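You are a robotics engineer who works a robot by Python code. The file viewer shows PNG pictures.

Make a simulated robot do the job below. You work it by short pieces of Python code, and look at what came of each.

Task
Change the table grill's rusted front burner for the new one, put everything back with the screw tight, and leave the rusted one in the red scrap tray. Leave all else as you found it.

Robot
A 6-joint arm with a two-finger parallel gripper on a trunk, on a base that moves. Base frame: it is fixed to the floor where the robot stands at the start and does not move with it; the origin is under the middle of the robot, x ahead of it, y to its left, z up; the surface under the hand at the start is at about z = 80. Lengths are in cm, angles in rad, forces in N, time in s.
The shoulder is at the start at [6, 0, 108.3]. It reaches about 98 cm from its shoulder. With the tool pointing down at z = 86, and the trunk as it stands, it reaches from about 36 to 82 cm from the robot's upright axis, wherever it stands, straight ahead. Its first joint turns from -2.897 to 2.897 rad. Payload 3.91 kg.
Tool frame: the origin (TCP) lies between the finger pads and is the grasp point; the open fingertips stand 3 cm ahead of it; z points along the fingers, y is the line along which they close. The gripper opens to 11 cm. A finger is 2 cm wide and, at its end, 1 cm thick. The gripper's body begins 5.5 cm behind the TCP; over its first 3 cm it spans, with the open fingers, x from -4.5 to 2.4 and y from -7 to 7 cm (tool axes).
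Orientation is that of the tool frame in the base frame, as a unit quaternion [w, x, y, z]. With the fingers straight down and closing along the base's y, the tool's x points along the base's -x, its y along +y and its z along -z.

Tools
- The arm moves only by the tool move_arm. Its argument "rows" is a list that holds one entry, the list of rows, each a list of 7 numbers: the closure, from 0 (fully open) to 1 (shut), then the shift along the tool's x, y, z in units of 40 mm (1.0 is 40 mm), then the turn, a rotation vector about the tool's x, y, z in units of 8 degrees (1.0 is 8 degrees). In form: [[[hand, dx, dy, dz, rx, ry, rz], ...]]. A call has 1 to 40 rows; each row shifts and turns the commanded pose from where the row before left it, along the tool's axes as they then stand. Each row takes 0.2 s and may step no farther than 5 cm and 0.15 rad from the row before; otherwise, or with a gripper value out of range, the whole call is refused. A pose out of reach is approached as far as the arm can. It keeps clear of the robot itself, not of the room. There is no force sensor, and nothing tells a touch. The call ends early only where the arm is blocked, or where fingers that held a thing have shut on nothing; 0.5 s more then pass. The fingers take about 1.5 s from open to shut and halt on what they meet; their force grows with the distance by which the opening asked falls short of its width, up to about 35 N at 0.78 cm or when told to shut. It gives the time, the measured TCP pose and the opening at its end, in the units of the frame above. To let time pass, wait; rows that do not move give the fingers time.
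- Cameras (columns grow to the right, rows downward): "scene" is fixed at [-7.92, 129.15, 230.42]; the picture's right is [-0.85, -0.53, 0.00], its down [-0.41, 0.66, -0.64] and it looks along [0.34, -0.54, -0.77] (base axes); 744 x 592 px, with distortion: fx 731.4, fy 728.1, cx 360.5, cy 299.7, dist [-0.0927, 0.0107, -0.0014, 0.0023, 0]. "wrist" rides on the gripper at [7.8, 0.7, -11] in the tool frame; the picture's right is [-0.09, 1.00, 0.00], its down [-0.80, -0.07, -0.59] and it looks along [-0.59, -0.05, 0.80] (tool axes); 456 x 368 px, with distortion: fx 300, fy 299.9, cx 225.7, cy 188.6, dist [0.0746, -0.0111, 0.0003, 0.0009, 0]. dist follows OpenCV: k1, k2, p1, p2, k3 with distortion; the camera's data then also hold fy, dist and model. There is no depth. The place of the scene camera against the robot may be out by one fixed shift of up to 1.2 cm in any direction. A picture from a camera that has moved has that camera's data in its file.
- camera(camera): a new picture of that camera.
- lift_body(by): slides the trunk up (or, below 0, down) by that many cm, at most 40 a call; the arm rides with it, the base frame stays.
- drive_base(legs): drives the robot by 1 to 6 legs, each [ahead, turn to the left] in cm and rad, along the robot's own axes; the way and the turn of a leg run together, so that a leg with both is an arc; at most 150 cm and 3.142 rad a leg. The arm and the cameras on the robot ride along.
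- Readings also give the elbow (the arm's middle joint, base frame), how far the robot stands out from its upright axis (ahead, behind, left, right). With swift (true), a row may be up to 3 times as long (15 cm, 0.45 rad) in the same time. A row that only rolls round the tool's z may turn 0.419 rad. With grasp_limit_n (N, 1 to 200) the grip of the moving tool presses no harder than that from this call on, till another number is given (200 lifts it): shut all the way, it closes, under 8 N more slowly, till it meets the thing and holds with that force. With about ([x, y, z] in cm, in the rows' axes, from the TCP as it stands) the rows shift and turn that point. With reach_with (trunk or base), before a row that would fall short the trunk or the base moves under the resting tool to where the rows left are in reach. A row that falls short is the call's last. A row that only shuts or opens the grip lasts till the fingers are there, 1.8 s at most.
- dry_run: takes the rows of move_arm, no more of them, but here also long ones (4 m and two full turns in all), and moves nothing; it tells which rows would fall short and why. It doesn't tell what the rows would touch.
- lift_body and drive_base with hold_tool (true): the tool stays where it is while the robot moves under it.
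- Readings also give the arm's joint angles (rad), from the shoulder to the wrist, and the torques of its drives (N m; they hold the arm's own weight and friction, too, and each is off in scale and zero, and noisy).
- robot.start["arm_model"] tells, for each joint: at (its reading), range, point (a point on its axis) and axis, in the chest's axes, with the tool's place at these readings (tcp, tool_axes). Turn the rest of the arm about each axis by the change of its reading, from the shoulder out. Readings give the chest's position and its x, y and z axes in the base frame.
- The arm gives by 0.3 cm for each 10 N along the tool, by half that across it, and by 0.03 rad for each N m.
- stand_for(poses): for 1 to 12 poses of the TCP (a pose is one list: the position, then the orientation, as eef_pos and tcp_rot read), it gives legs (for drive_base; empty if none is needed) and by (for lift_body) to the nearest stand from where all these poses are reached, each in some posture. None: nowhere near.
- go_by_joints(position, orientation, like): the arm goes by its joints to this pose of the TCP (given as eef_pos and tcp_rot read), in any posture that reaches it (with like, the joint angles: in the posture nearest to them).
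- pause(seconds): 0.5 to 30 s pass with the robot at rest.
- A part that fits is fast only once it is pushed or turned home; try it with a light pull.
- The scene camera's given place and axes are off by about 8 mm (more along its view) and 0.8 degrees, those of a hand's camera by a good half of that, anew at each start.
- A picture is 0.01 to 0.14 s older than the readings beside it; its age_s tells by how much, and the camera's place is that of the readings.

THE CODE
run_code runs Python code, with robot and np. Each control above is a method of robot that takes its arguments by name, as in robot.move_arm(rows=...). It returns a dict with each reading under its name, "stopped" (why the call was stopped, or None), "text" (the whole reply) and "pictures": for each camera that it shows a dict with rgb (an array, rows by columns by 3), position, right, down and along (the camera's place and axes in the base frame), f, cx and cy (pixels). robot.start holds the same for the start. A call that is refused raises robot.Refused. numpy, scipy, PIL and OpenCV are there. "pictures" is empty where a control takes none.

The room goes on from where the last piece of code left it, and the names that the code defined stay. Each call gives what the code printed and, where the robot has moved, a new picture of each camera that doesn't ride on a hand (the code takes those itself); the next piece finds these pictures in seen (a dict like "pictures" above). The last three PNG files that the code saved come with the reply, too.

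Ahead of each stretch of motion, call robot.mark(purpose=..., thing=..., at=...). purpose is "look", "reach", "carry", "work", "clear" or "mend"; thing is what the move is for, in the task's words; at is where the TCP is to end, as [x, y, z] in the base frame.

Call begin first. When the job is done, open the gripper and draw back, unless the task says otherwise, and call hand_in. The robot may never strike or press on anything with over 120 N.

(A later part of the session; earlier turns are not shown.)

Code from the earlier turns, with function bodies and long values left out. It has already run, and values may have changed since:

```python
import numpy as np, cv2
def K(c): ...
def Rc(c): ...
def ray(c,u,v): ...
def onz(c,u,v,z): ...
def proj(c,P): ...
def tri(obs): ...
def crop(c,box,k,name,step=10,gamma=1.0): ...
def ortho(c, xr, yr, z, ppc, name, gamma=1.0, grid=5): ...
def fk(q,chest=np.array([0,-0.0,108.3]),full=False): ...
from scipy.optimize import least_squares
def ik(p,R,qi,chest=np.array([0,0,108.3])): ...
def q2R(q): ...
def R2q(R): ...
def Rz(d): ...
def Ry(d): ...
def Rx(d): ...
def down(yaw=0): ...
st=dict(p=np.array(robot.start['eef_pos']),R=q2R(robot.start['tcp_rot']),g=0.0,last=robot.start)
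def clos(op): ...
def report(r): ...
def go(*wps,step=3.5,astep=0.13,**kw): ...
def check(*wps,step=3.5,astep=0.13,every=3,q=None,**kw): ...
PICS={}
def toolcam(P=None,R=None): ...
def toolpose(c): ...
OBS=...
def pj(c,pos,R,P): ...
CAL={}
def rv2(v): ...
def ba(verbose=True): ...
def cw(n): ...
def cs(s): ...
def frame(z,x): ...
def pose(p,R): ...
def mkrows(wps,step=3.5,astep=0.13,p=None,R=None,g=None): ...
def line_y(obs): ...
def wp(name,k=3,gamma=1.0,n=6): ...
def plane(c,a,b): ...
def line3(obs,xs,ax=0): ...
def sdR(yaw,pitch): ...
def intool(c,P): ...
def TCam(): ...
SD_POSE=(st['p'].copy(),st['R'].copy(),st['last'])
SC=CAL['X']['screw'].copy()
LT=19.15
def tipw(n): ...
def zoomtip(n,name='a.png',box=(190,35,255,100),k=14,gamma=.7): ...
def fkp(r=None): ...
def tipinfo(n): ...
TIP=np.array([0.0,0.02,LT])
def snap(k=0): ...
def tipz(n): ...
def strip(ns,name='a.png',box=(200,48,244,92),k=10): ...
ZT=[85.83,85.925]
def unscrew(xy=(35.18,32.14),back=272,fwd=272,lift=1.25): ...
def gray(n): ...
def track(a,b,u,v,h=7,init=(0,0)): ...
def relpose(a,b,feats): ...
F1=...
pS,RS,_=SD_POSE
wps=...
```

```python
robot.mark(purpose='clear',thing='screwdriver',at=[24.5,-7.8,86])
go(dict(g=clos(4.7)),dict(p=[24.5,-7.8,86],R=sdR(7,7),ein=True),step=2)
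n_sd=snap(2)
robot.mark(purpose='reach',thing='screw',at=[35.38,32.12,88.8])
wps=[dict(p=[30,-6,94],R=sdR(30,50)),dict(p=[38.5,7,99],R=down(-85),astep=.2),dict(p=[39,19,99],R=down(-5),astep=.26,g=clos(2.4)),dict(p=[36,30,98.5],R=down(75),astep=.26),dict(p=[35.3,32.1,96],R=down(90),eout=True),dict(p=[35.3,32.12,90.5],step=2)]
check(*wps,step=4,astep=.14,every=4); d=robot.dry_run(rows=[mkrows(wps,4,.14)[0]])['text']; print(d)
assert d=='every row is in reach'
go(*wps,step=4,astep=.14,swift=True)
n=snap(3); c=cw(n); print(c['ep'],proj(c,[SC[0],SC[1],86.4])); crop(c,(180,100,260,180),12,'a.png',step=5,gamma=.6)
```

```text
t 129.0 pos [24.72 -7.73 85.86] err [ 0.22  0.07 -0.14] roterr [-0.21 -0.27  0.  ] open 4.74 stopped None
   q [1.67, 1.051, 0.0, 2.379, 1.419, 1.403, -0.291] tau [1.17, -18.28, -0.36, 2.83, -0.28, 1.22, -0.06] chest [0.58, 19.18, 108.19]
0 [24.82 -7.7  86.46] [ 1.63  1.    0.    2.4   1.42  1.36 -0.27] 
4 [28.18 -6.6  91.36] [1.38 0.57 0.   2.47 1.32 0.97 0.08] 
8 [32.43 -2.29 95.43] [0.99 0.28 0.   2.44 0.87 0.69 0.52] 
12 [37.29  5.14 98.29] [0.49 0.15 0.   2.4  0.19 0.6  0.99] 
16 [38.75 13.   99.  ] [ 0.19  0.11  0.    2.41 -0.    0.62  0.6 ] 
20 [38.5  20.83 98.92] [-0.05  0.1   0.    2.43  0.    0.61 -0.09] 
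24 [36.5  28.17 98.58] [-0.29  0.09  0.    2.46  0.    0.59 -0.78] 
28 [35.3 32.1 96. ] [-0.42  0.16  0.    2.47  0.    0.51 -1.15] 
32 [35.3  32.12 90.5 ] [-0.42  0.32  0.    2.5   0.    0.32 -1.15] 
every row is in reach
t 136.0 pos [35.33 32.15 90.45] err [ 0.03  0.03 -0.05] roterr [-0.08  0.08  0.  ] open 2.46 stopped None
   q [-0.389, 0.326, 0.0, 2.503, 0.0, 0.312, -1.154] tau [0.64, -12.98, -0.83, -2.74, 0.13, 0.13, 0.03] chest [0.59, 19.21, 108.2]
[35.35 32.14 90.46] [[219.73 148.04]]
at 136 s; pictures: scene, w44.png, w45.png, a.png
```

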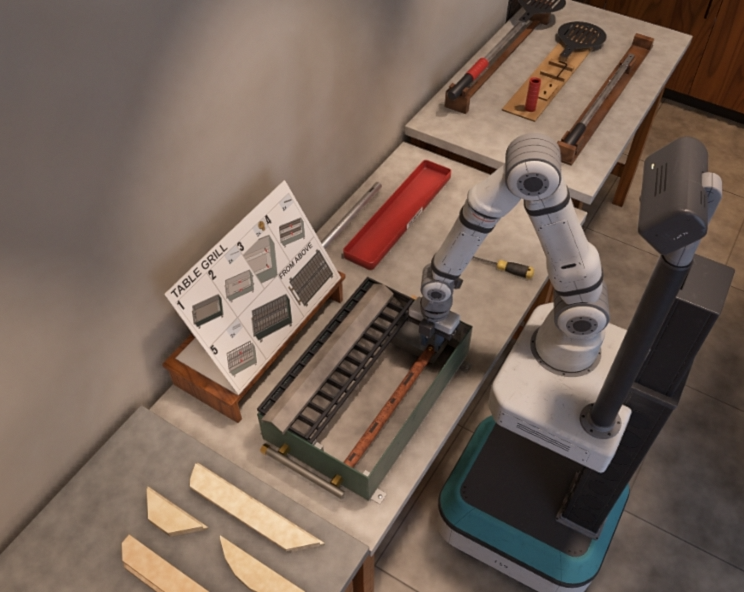

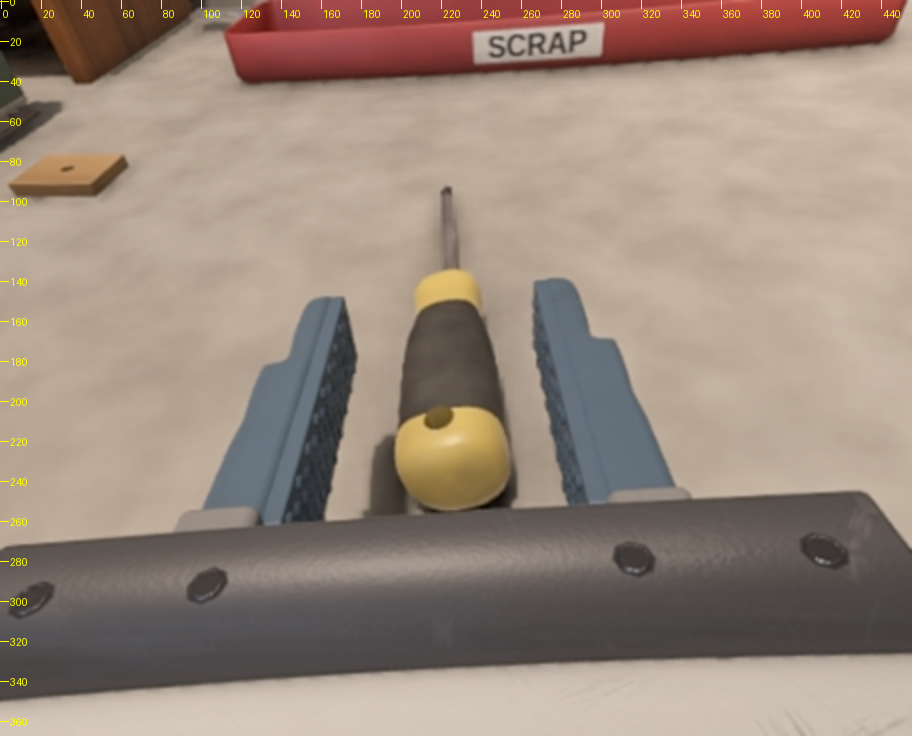

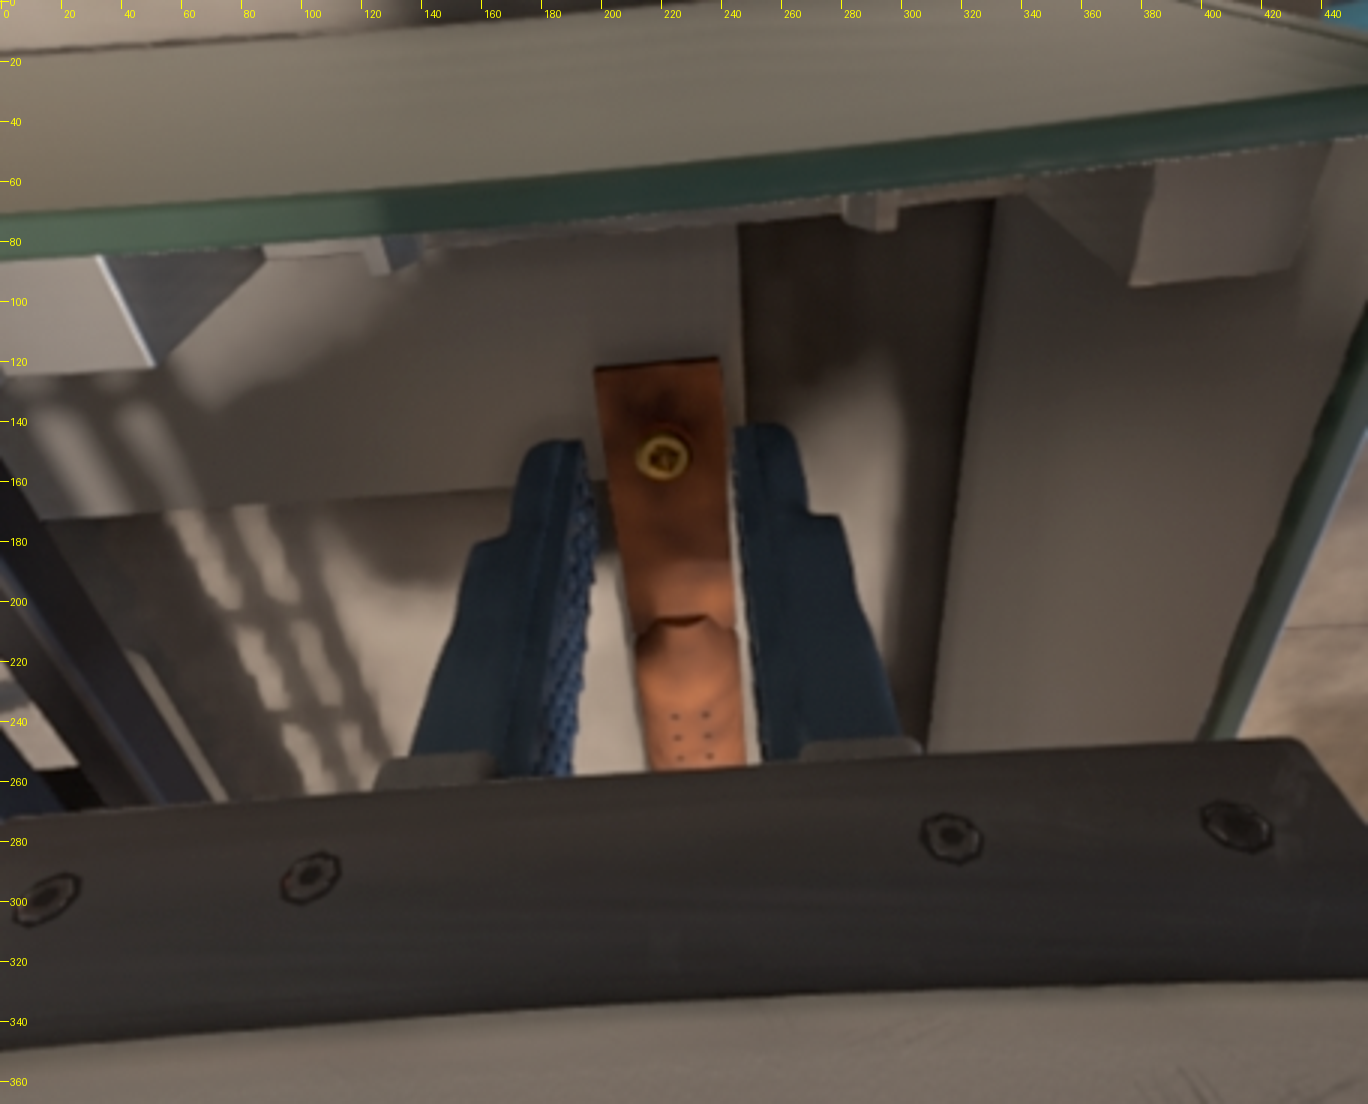

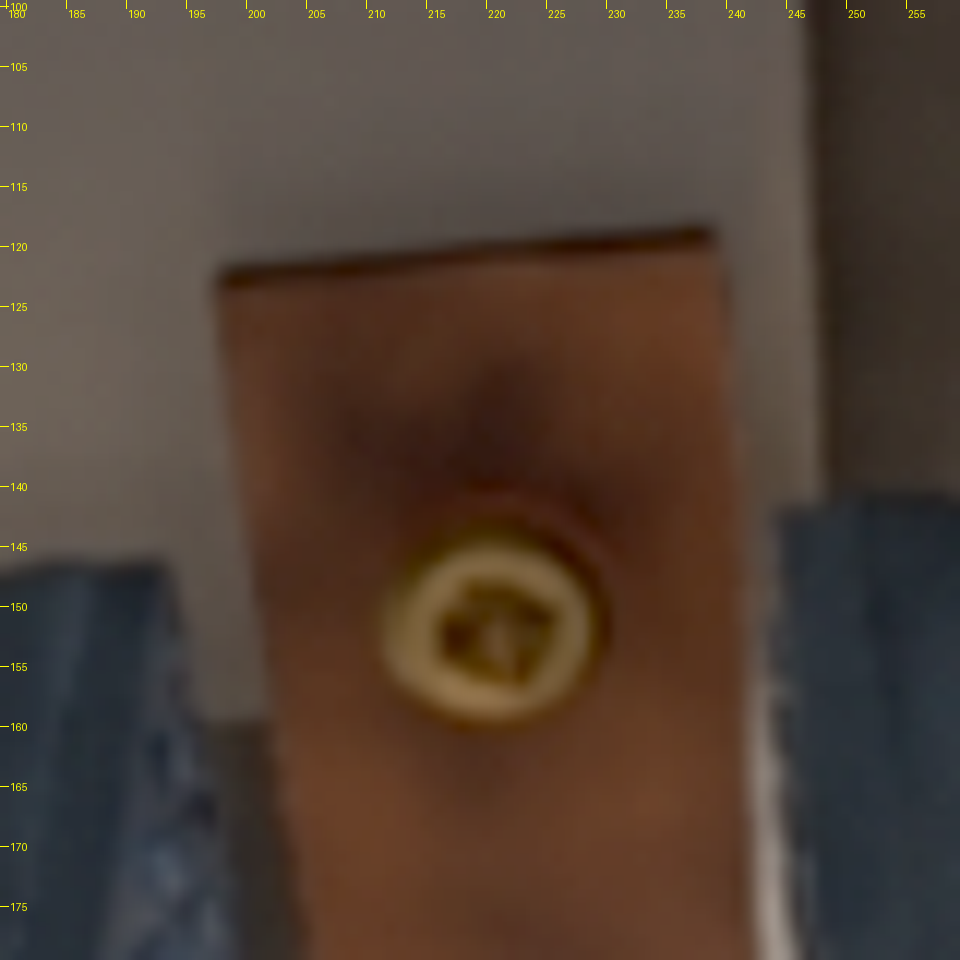

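```python
OBS['tab1']+=[('w45',239.4,119.8),('w26',235.2,83),('w30',209,85.1),('w25',201.8,72.2)]
OBS['tab2']+=[('w45',197.4,123.7),('w26',237.4,56.3),('w30',232.7,85.3)]
OBS['pinc'].append(('w45',51.2,121.6)); OBS['flp'].append(('w45',376.3,95.3))
OBS['gfr']+=[('w25',91.5,95),('w30',139,168.3)]
OBS['port1']=[('w14',200,82.7),('w45',235.2,237.7)]; OBS['port2']=[('w14',210,81.8),('w45',224.8,238.3)]
ba(); c=cw('w45'); print(onz(c,220.4,152,86.4),onz(c,220.4,152,86.5),onz(c,228,208,86.1),onz(c,211.5,211.5,85.75),onz(c,150,165,85.55))
```

```text
div [42.32 27.61 92.76] [0.1 0.1 0.4]
pinc [40.49 27.58 91.72] [0.7 0.3 0.3 0.3 0.2]
bar1 [41.18 30.21 92.77] [0.1 0.1]
endb [41.19 26.5  92.69] [0.1 0.1]
hole [47.79 17.93 80.8 ] [0.2 0.3 0.2 0.2 0.1 0.1]
bc1 [49.81 15.47 80.75] [0.5 0.4 0.3 0.3 0.2 0.1 0.3]
bc2 [45.84 15.47 80.72] [0.6 0.2 0.4]
sdtip [45.32 -5.27 80.45] [0.4 0.2 0.3 0.2 0.5]
gbr [56.76 25.6  93.01] [0.1 0.3]
lab1 [63.49 -5.11 82.97] [0.1 0.2 0.2]
lab2 [63.39 -5.14 80.92] [0.4 0.4 0.2 0.2]
ledge_br [54.98 27.24 91.76] [0.2 0.4]
leg [65.11 26.47 79.84] [0.3 0.6]
slot [ 80.55 -13.05  82.31] [0. 0.]
screw [35.37 32.17 86.08] [0.1 0.  0.3]
tab1 [34.2  30.72 85.78] [0.3 0.1 0.8 0.5 0.6 0.1 0.1]
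tab2 [36.54 30.71 85.79] [0.1 0.3 0.4 0.3 0.3 0.1]
gfr [28.12 25.73 93.17] [0.2 0.2 0.  0.3]
flp [30.02 27.64 91.75] [0.5 0.2 0.1]
g1 [38.72 27.56 88.99] [0.5 0.3]
g2 [32.05 27.61 89.05] [0.3 0.2]
hang [26.42 -7.29 83.15] [0.2 0.1 0.1]
port1 [35.03 38.69 86.88] [0. 0.]
port2 [35.74 38.69 86.87] [0.1 0.1]
fing [ 0.52  0.12  0.93 -0.08 -0.71  0.09 -2.14  0.24  0.23  0.27  1.02  0.14
 -0.04 -0.44 -0.14 -0.4 ]
wrist [ 0.46  0.19  0.23 -0.36 -0.5  -0.02] +- [0.03 0.03 0.07 0.06 0.09 0.08] scene [ 0.48 -0.92 -0.22  0.16 -0.55  0.7 ] finger [0.94 2.81]
[35.41 32.25 86.4 ] [35.4  32.19 86.5 ] [35.34 36.68 86.1 ] [36.51 37.18 85.75] [39.83 33.25 85.55]
at 136 s; pictures: none, as the robot has not moved
```

```python
go(dict(p=[35.32,32.17,88.83],g=clos(1.9),step=.6,eout=True),dict(g=1.0),grasp_limit_n=12)
SCREW_POSE=(st['p'].copy(),st['R'].copy(),st['last'])
n1=snap(3); print(cw(n1)['ep'],fkp()[0])
robot.mark(purpose='carry',thing='screw',at=[47.8,17.9,83.9])
go(dict(p=st['p']+[0,0,1.6],step=.4))
n2=snap(); print(cw(n2)['ep'],fkp()[0]); strip([n1,n2],box=(185,115,255,195))
```

```text
t 138.5 pos [35.32 32.29 88.6 ] err [ 0.    0.12 -0.23] roterr [-0.16  0.16  0.  ] open 0.97 stopped None
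   q [-0.393, 0.38, 0.0, 2.501, 0.0, 0.262, -1.148] tau [0.82, -13.19, -0.71, -2.37, 0.12, -0.02, 0.03] chest [0.59, 19.21, 108.19]
[35.42 32.31 88.71] [35.33 32.24 88.67]
t 140.0 pos [35.33 32.18 90.2 ] err [ 0.01  0.01 -0.23] roterr [-0.08  0.08  0.  ] open 0.97 stopped None
   q [-0.396, 0.33, 0.0, 2.499, 0.0, 0.314, -1.147] tau [0.61, -12.21, -0.53, -2.82, 0.19, 0.15, 0.03] chest [0.59, 19.2, 108.2]
[35.44 32.28 90.27] [35.27 32.31 90.28]
at 140 s; pictures: scene, w46.png, a.png
```

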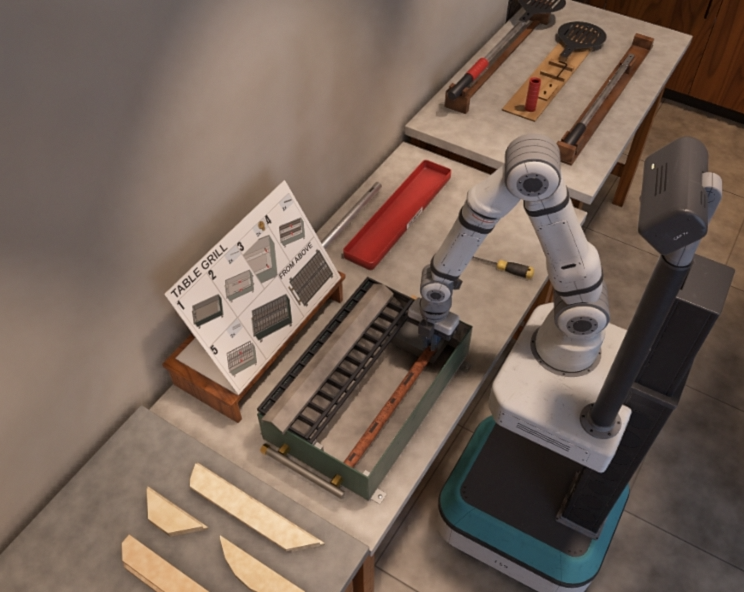

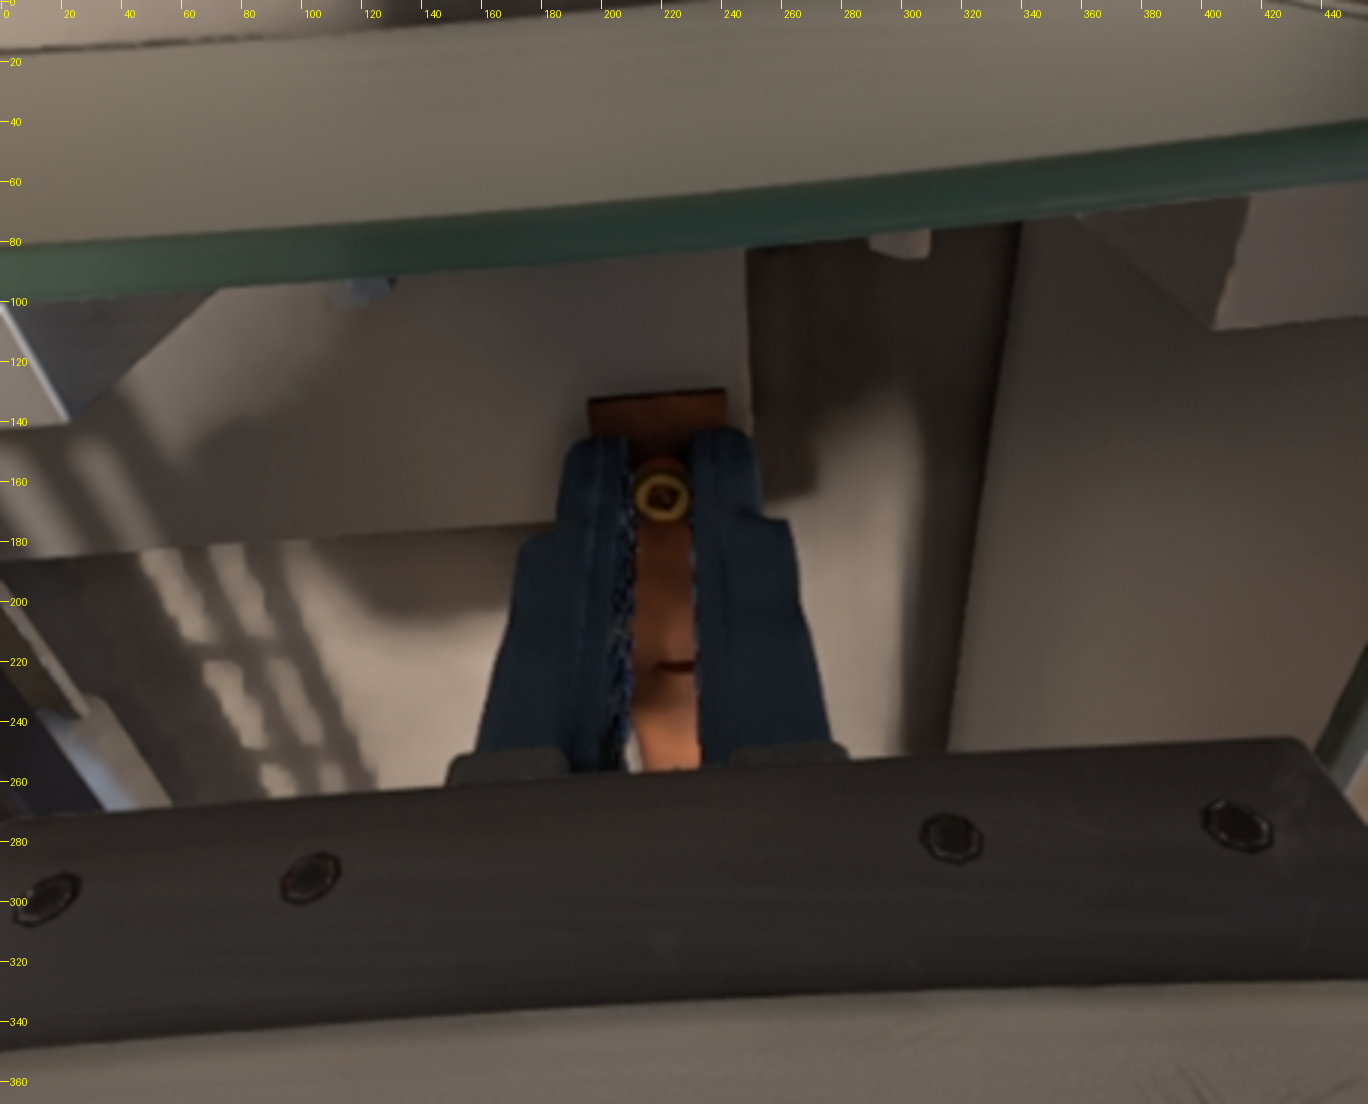

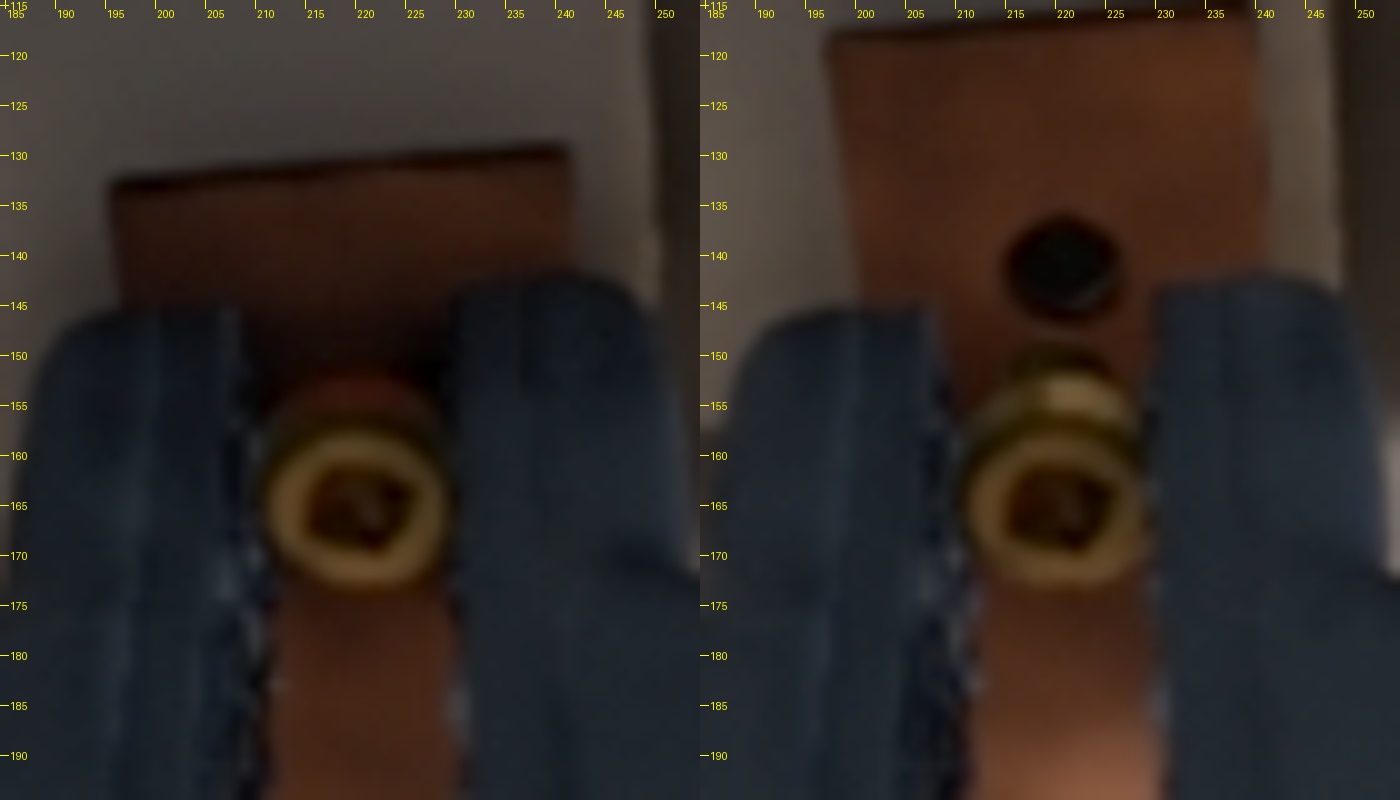

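```python
T=TCam()
def ontool(u,v,z): d=ray(T,u,v); return T['position']+d*(z-T['position'][2])/d[2]
print(ontool(220.3,165.3,2.28),ontool(220.3,149.3,3.2),ontool(220.3,149.3,3.4))
HOLE_TAB=onz(cw('w47'),220.7,141.3,85.79); print('tab hole',HOLE_TAB)
BH=CAL['X']['hole'].copy()
wps=[dict(p=[35.5,31.8,97.6]),dict(p=[39.5,22.5,97.8]),dict(p=[46,18.2,94]),dict(p=[BH[0],BH[1]+.05,89],step=2.5),dict(p=[BH[0]-.03,BH[1]+.08,85.3],step=1.2)]
d=robot.dry_run(rows=[mkrows(wps)[0]])['text']; assert d=='every row is in reach',d
go(*wps)
n=snap(3); c=cw(n); print(c['ep'],fkp()[0],proj(c,BH)); strip(['w47',n],box=(185,115,255,195))
```

```text
[0.01 0.01 2.28] [0.42 0.04 3.2 ] [0.31 0.03 3.4 ]
tab hole [35.4  32.06 85.79]
t 144.0 pos [48.   18.02 85.01] err [ 0.24  0.01 -0.29] roterr [-0.08  0.08  0.  ] open 0.97 stopped None
   q [0.061, 0.597, 0.0, 2.21, -0.002, 0.337, -1.6] tau [0.46, -17.64, -0.43, -2.31, 0.17, -0.01, 0.07] chest [0.73, 19.18, 108.13]
[48.   18.06 84.99] [47.97 17.97 84.89] [[223.85 144.87]]
at 144 s; pictures: scene, w48.png, a.png
```

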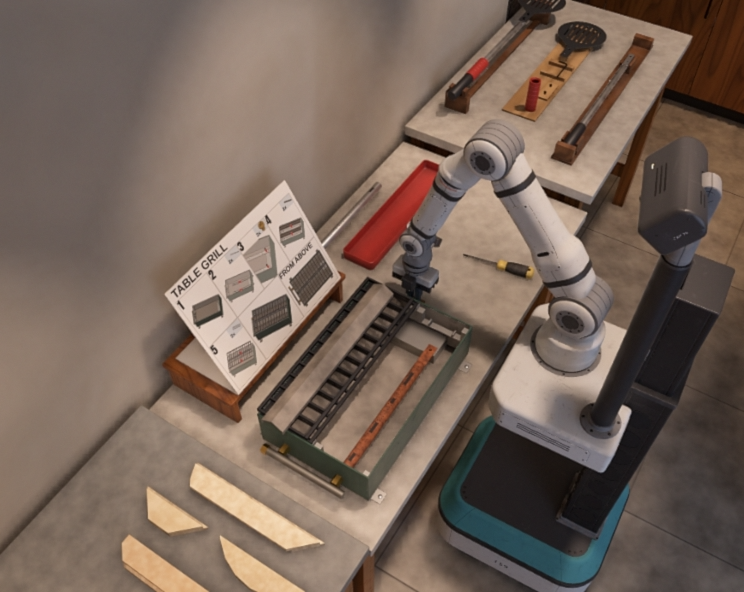

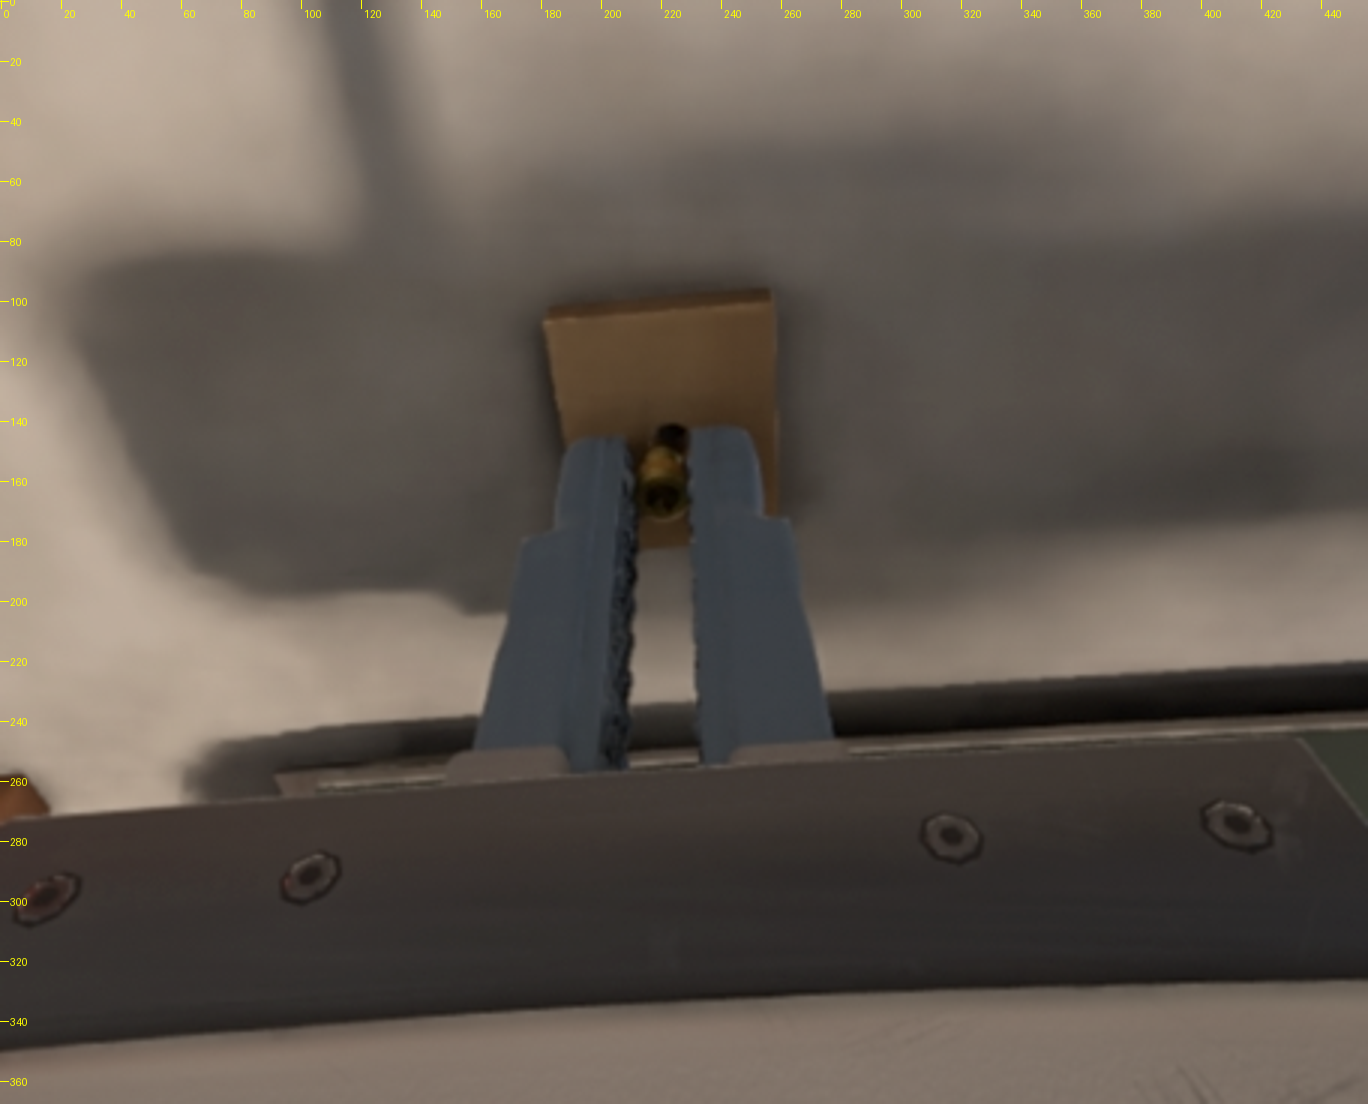

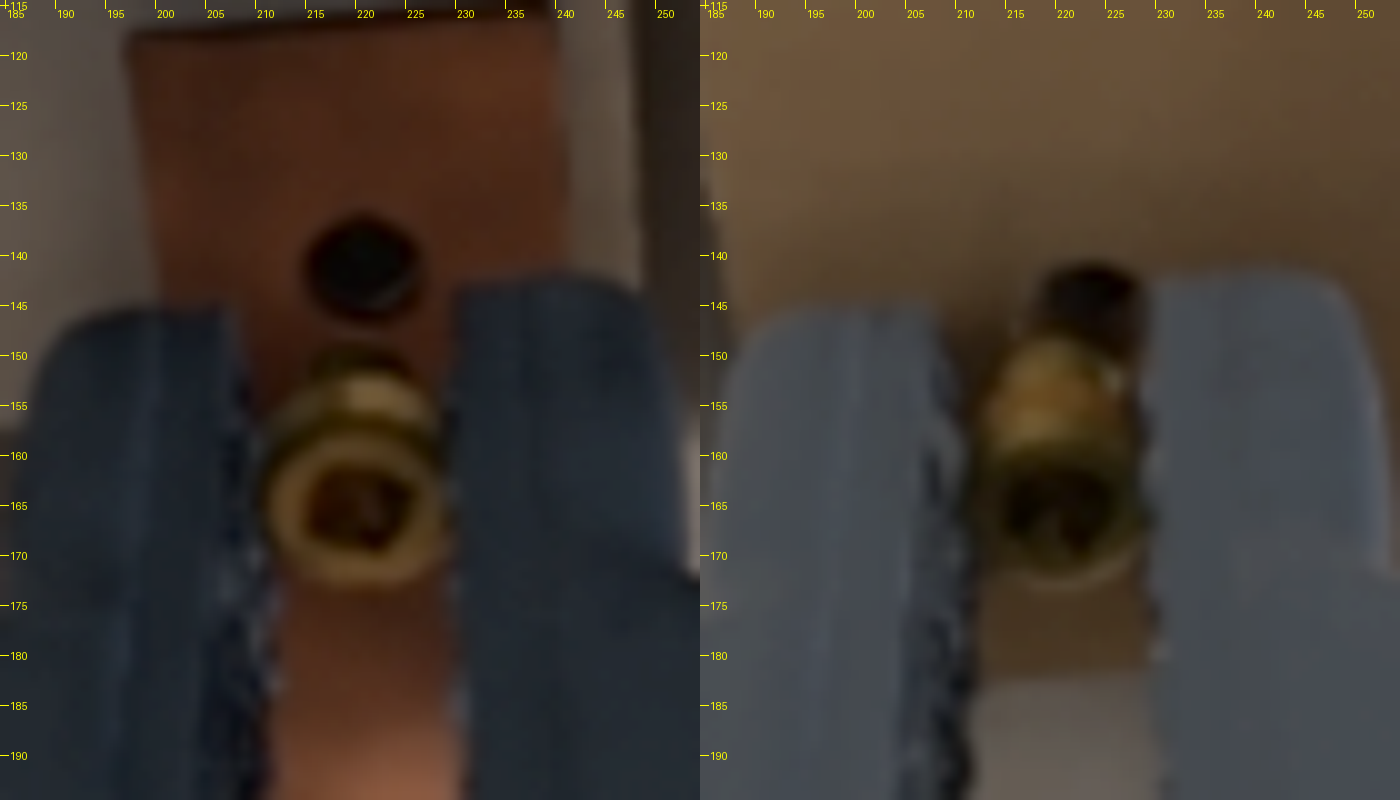

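```python
print(ontool(223.5,145.6,4.2))
go(dict(p=st['p']+[-.17,0,-.8],step=.4))
n=snap(); c=cw(n); print(c['ep'],fkp()[0],proj(c,BH)); 
crop(c,(170,90,275,200),10,'a.png',step=5,gamma=.55)
```

```text
[0.08 0.18 4.2 ]
t 145.1 pos [47.74 18.09 84.55] err [0.15 0.08 0.05] roterr [-0.08  0.08  0.  ] open 0.97 stopped None
   q [0.061, 0.607, 0.0, 2.217, -0.003, 0.319, -1.6] tau [1.15, -17.88, -0.36, -2.41, 0.25, 0.01, -0.01] chest [0.73, 19.19, 108.12]
[47.79 18.11 84.55] [47.73 17.98 84.36] [[219.97 148.24]]
at 145 s; pictures: scene, a.png
```

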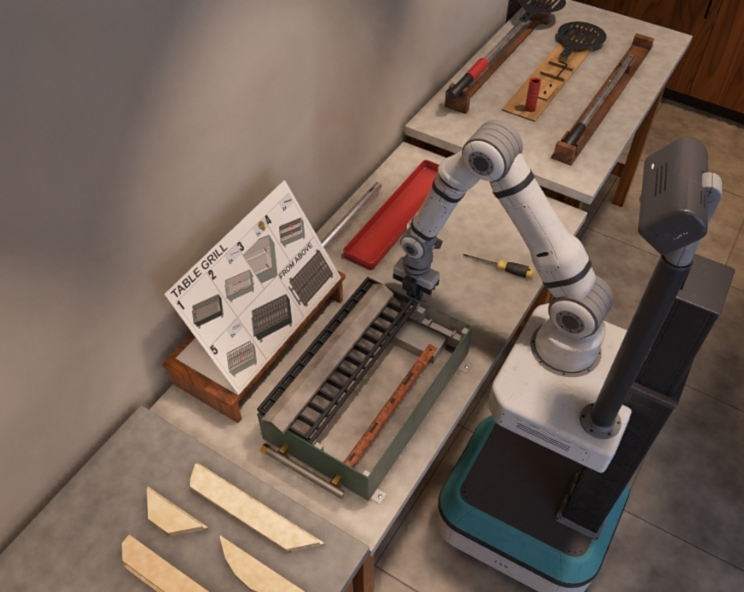

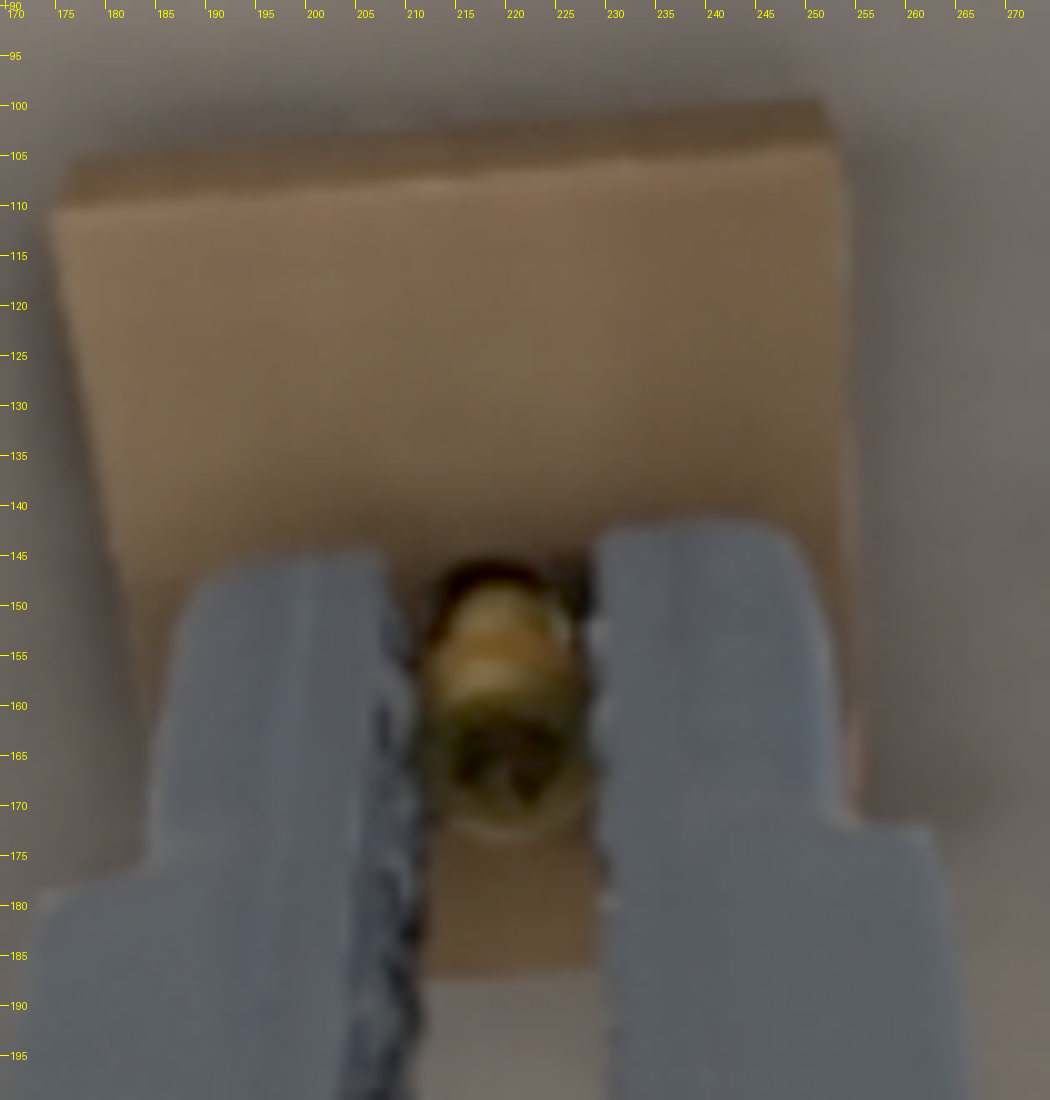

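```python
print(ontool(218.7,150.4,3.68))
go(dict(p=st['p']+[.04,0,-.68],step=.2))
n=snap(); c=cw(n); print(c['ep'],fkp()[0],proj(c,BH)); 
crop(c,(170,90,275,200),10,'a.png',step=5,gamma=.55)
```

```text
[ 0.09 -0.08  3.68]
t 146.4 pos [47.71 18.21 83.8 ] err [ 0.08  0.2  -0.02] roterr [-0.16  0.16  0.  ] open 0.97 stopped None
   q [0.058, 0.625, 0.0, 2.211, -0.005, 0.305, -1.597] tau [1.2, -17.17, -0.55, -1.97, 0.24, -0.12, -0.01] chest [0.68, 19.18, 108.13]
[47.77 18.19 83.83] [47.87 18.08 83.74] [[219.37 153.68]]
at 146 s; pictures: scene, a.png
```

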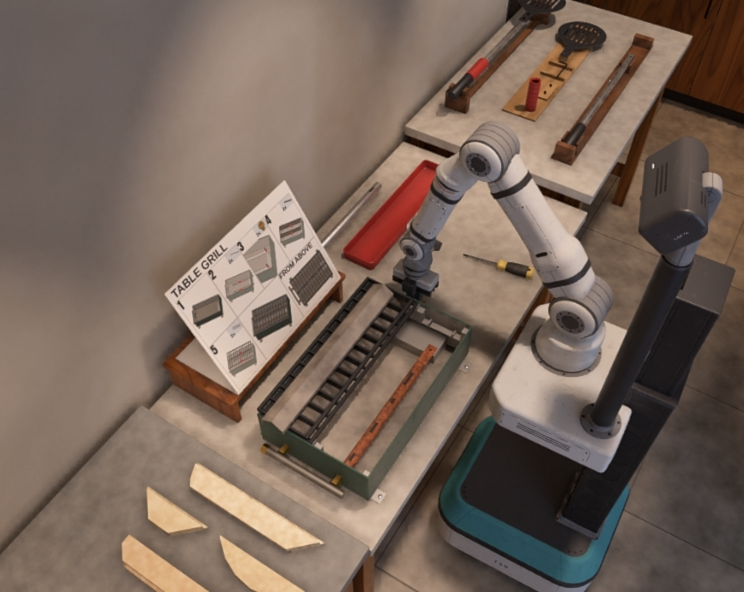

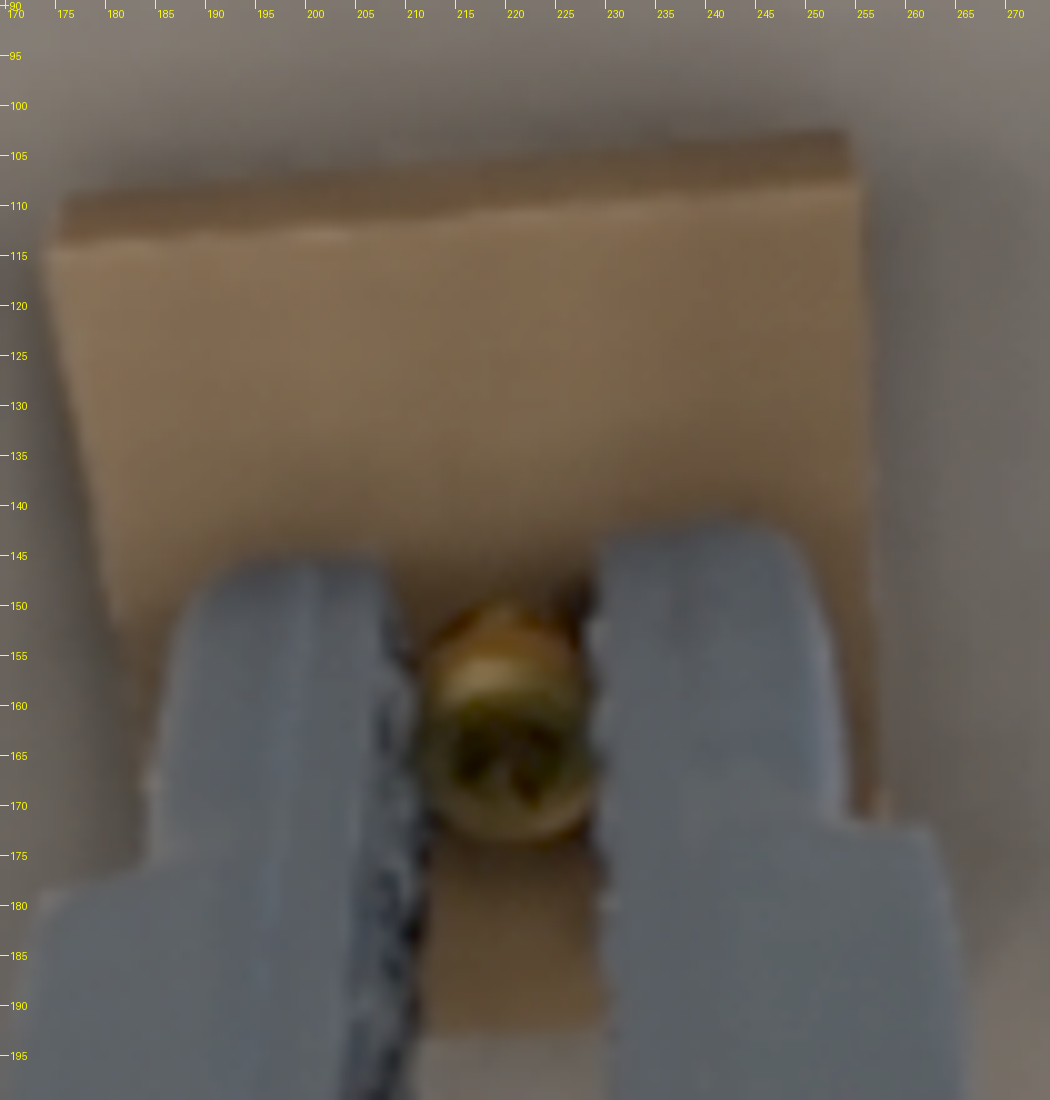

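```python
go(dict(p=st['p']+[0,-.04,-.12],step=.2,ein=False,eout=False),dict(n=1),dict(g=clos(2.2)))
BLOCK_POSE=(st['p'].copy(),st['R'].copy(),st['last'])
n1=snap(); print(cw(n1)['ep'],fkp()[0])
robot.mark(purpose='clear',thing='screw',at=[47.6,17.9,88])
go(dict(p=[47.6,17.9,88]),step=1.8)
n2=snap(); strip([n1,n2],box=(185,105,255,185))
```

```text
t 147.3 pos [48.34 18.15 83.84] err [0.71 0.18 0.14] roterr [ 0.   -0.32  0.  ] open 2.07 stopped None
   q [0.059, 0.627, 0.0, 2.206, 0.0, 0.302, -1.602] tau [0.59, -12.27, -0.55, 3.42, 0.1, 1.75, -0.01] chest [0.74, 19.19, 108.13]
[48.3  18.12 83.88] [48.21 18.06 83.71]
t 148.6 pos [47.67 18.05 88.02] err [0.07 0.15 0.02] roterr [ 0.   -0.16  0.  ] open 2.19 stopped None
   q [0.059, 0.518, 0.0, 2.222, 0.0, 0.4, -1.602] tau [0.67, -16.41, -0.41, -3.53, 0.13, 0.18, 0.0] chest [0.7, 19.2, 108.13]
at 149 s; pictures: scene, a.png
```

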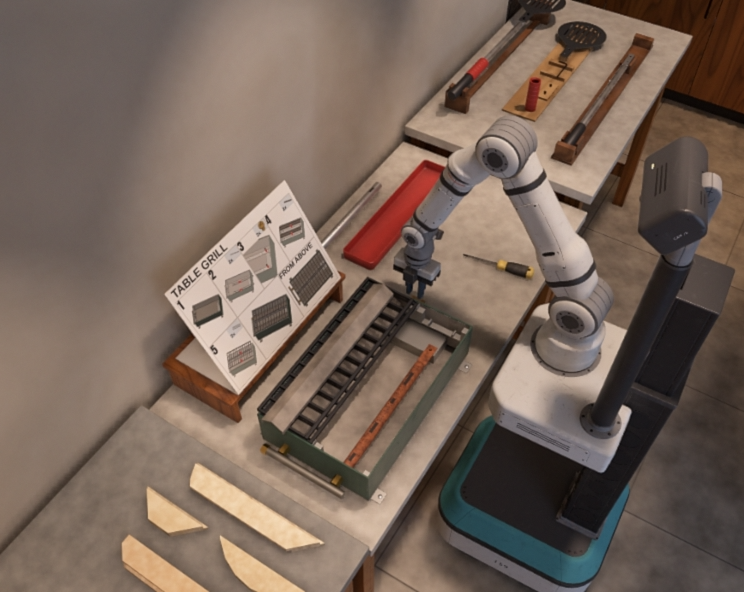

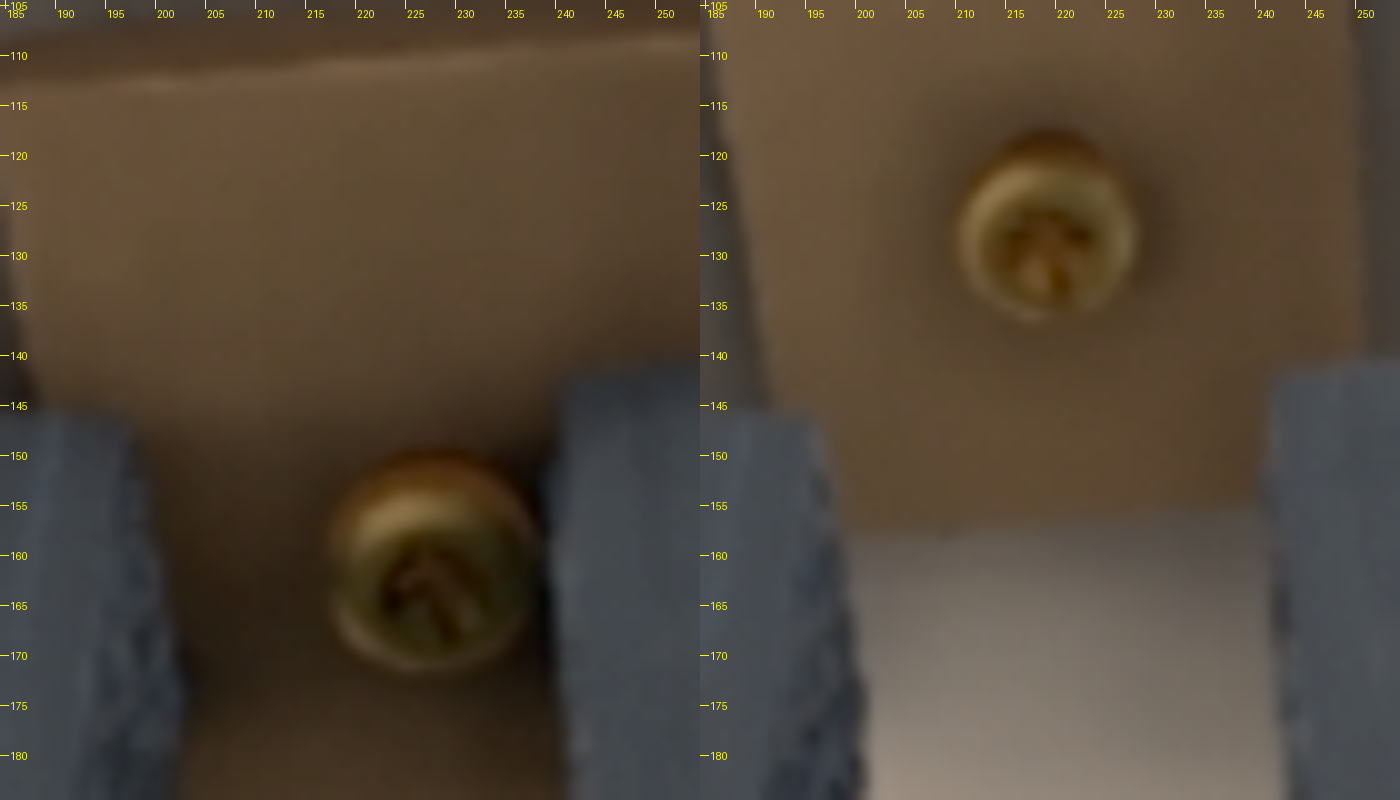

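```python
print(tri([(cw('w51'),228,163),(cw('w52'),219.3,129)]), onz(cw('w52'),219.3,129,81.2), onz(cw('w52'),219.3,129,81.4))
robot.mark(purpose='reach',thing='rusted front burner',at=[35.4,52.5,87.7])
go(dict(p=[45,18.5,97.5]),dict(p=[38.5,32,101.5],g=clos(4.6)),dict(p=[35.35,52.5,102.5]),step=4)
n=snap(3); c=cw(n); crop(c,(170,180,290,265),10,'a.png',gamma=.6)
ortho(c,(27,45),(44,74),85.7,45,'o.png',gamma=.7,grid=2)
```

```text
(array([47.91, 18.28, 81.16]), [0.023353192422381673, 0.023353192422366643]) [47.88 18.26 81.2 ] [47.87 18.16 81.4 ]
t 152.2 pos [ 35.47  52.64 102.5 ] err [0.12 0.14 0.  ] roterr [-0.16 -0.16  0.  ] open 4.55 stopped None
   q [-0.833, 0.276, 0.0, 2.053, -0.003, 0.813, -0.707] tau [0.84, -15.77, -0.41, -5.8, 0.29, 0.11, -0.05] chest [0.71, 19.19, 108.13]
at 152 s; pictures: scene, w53.png, a.png, o.png
```

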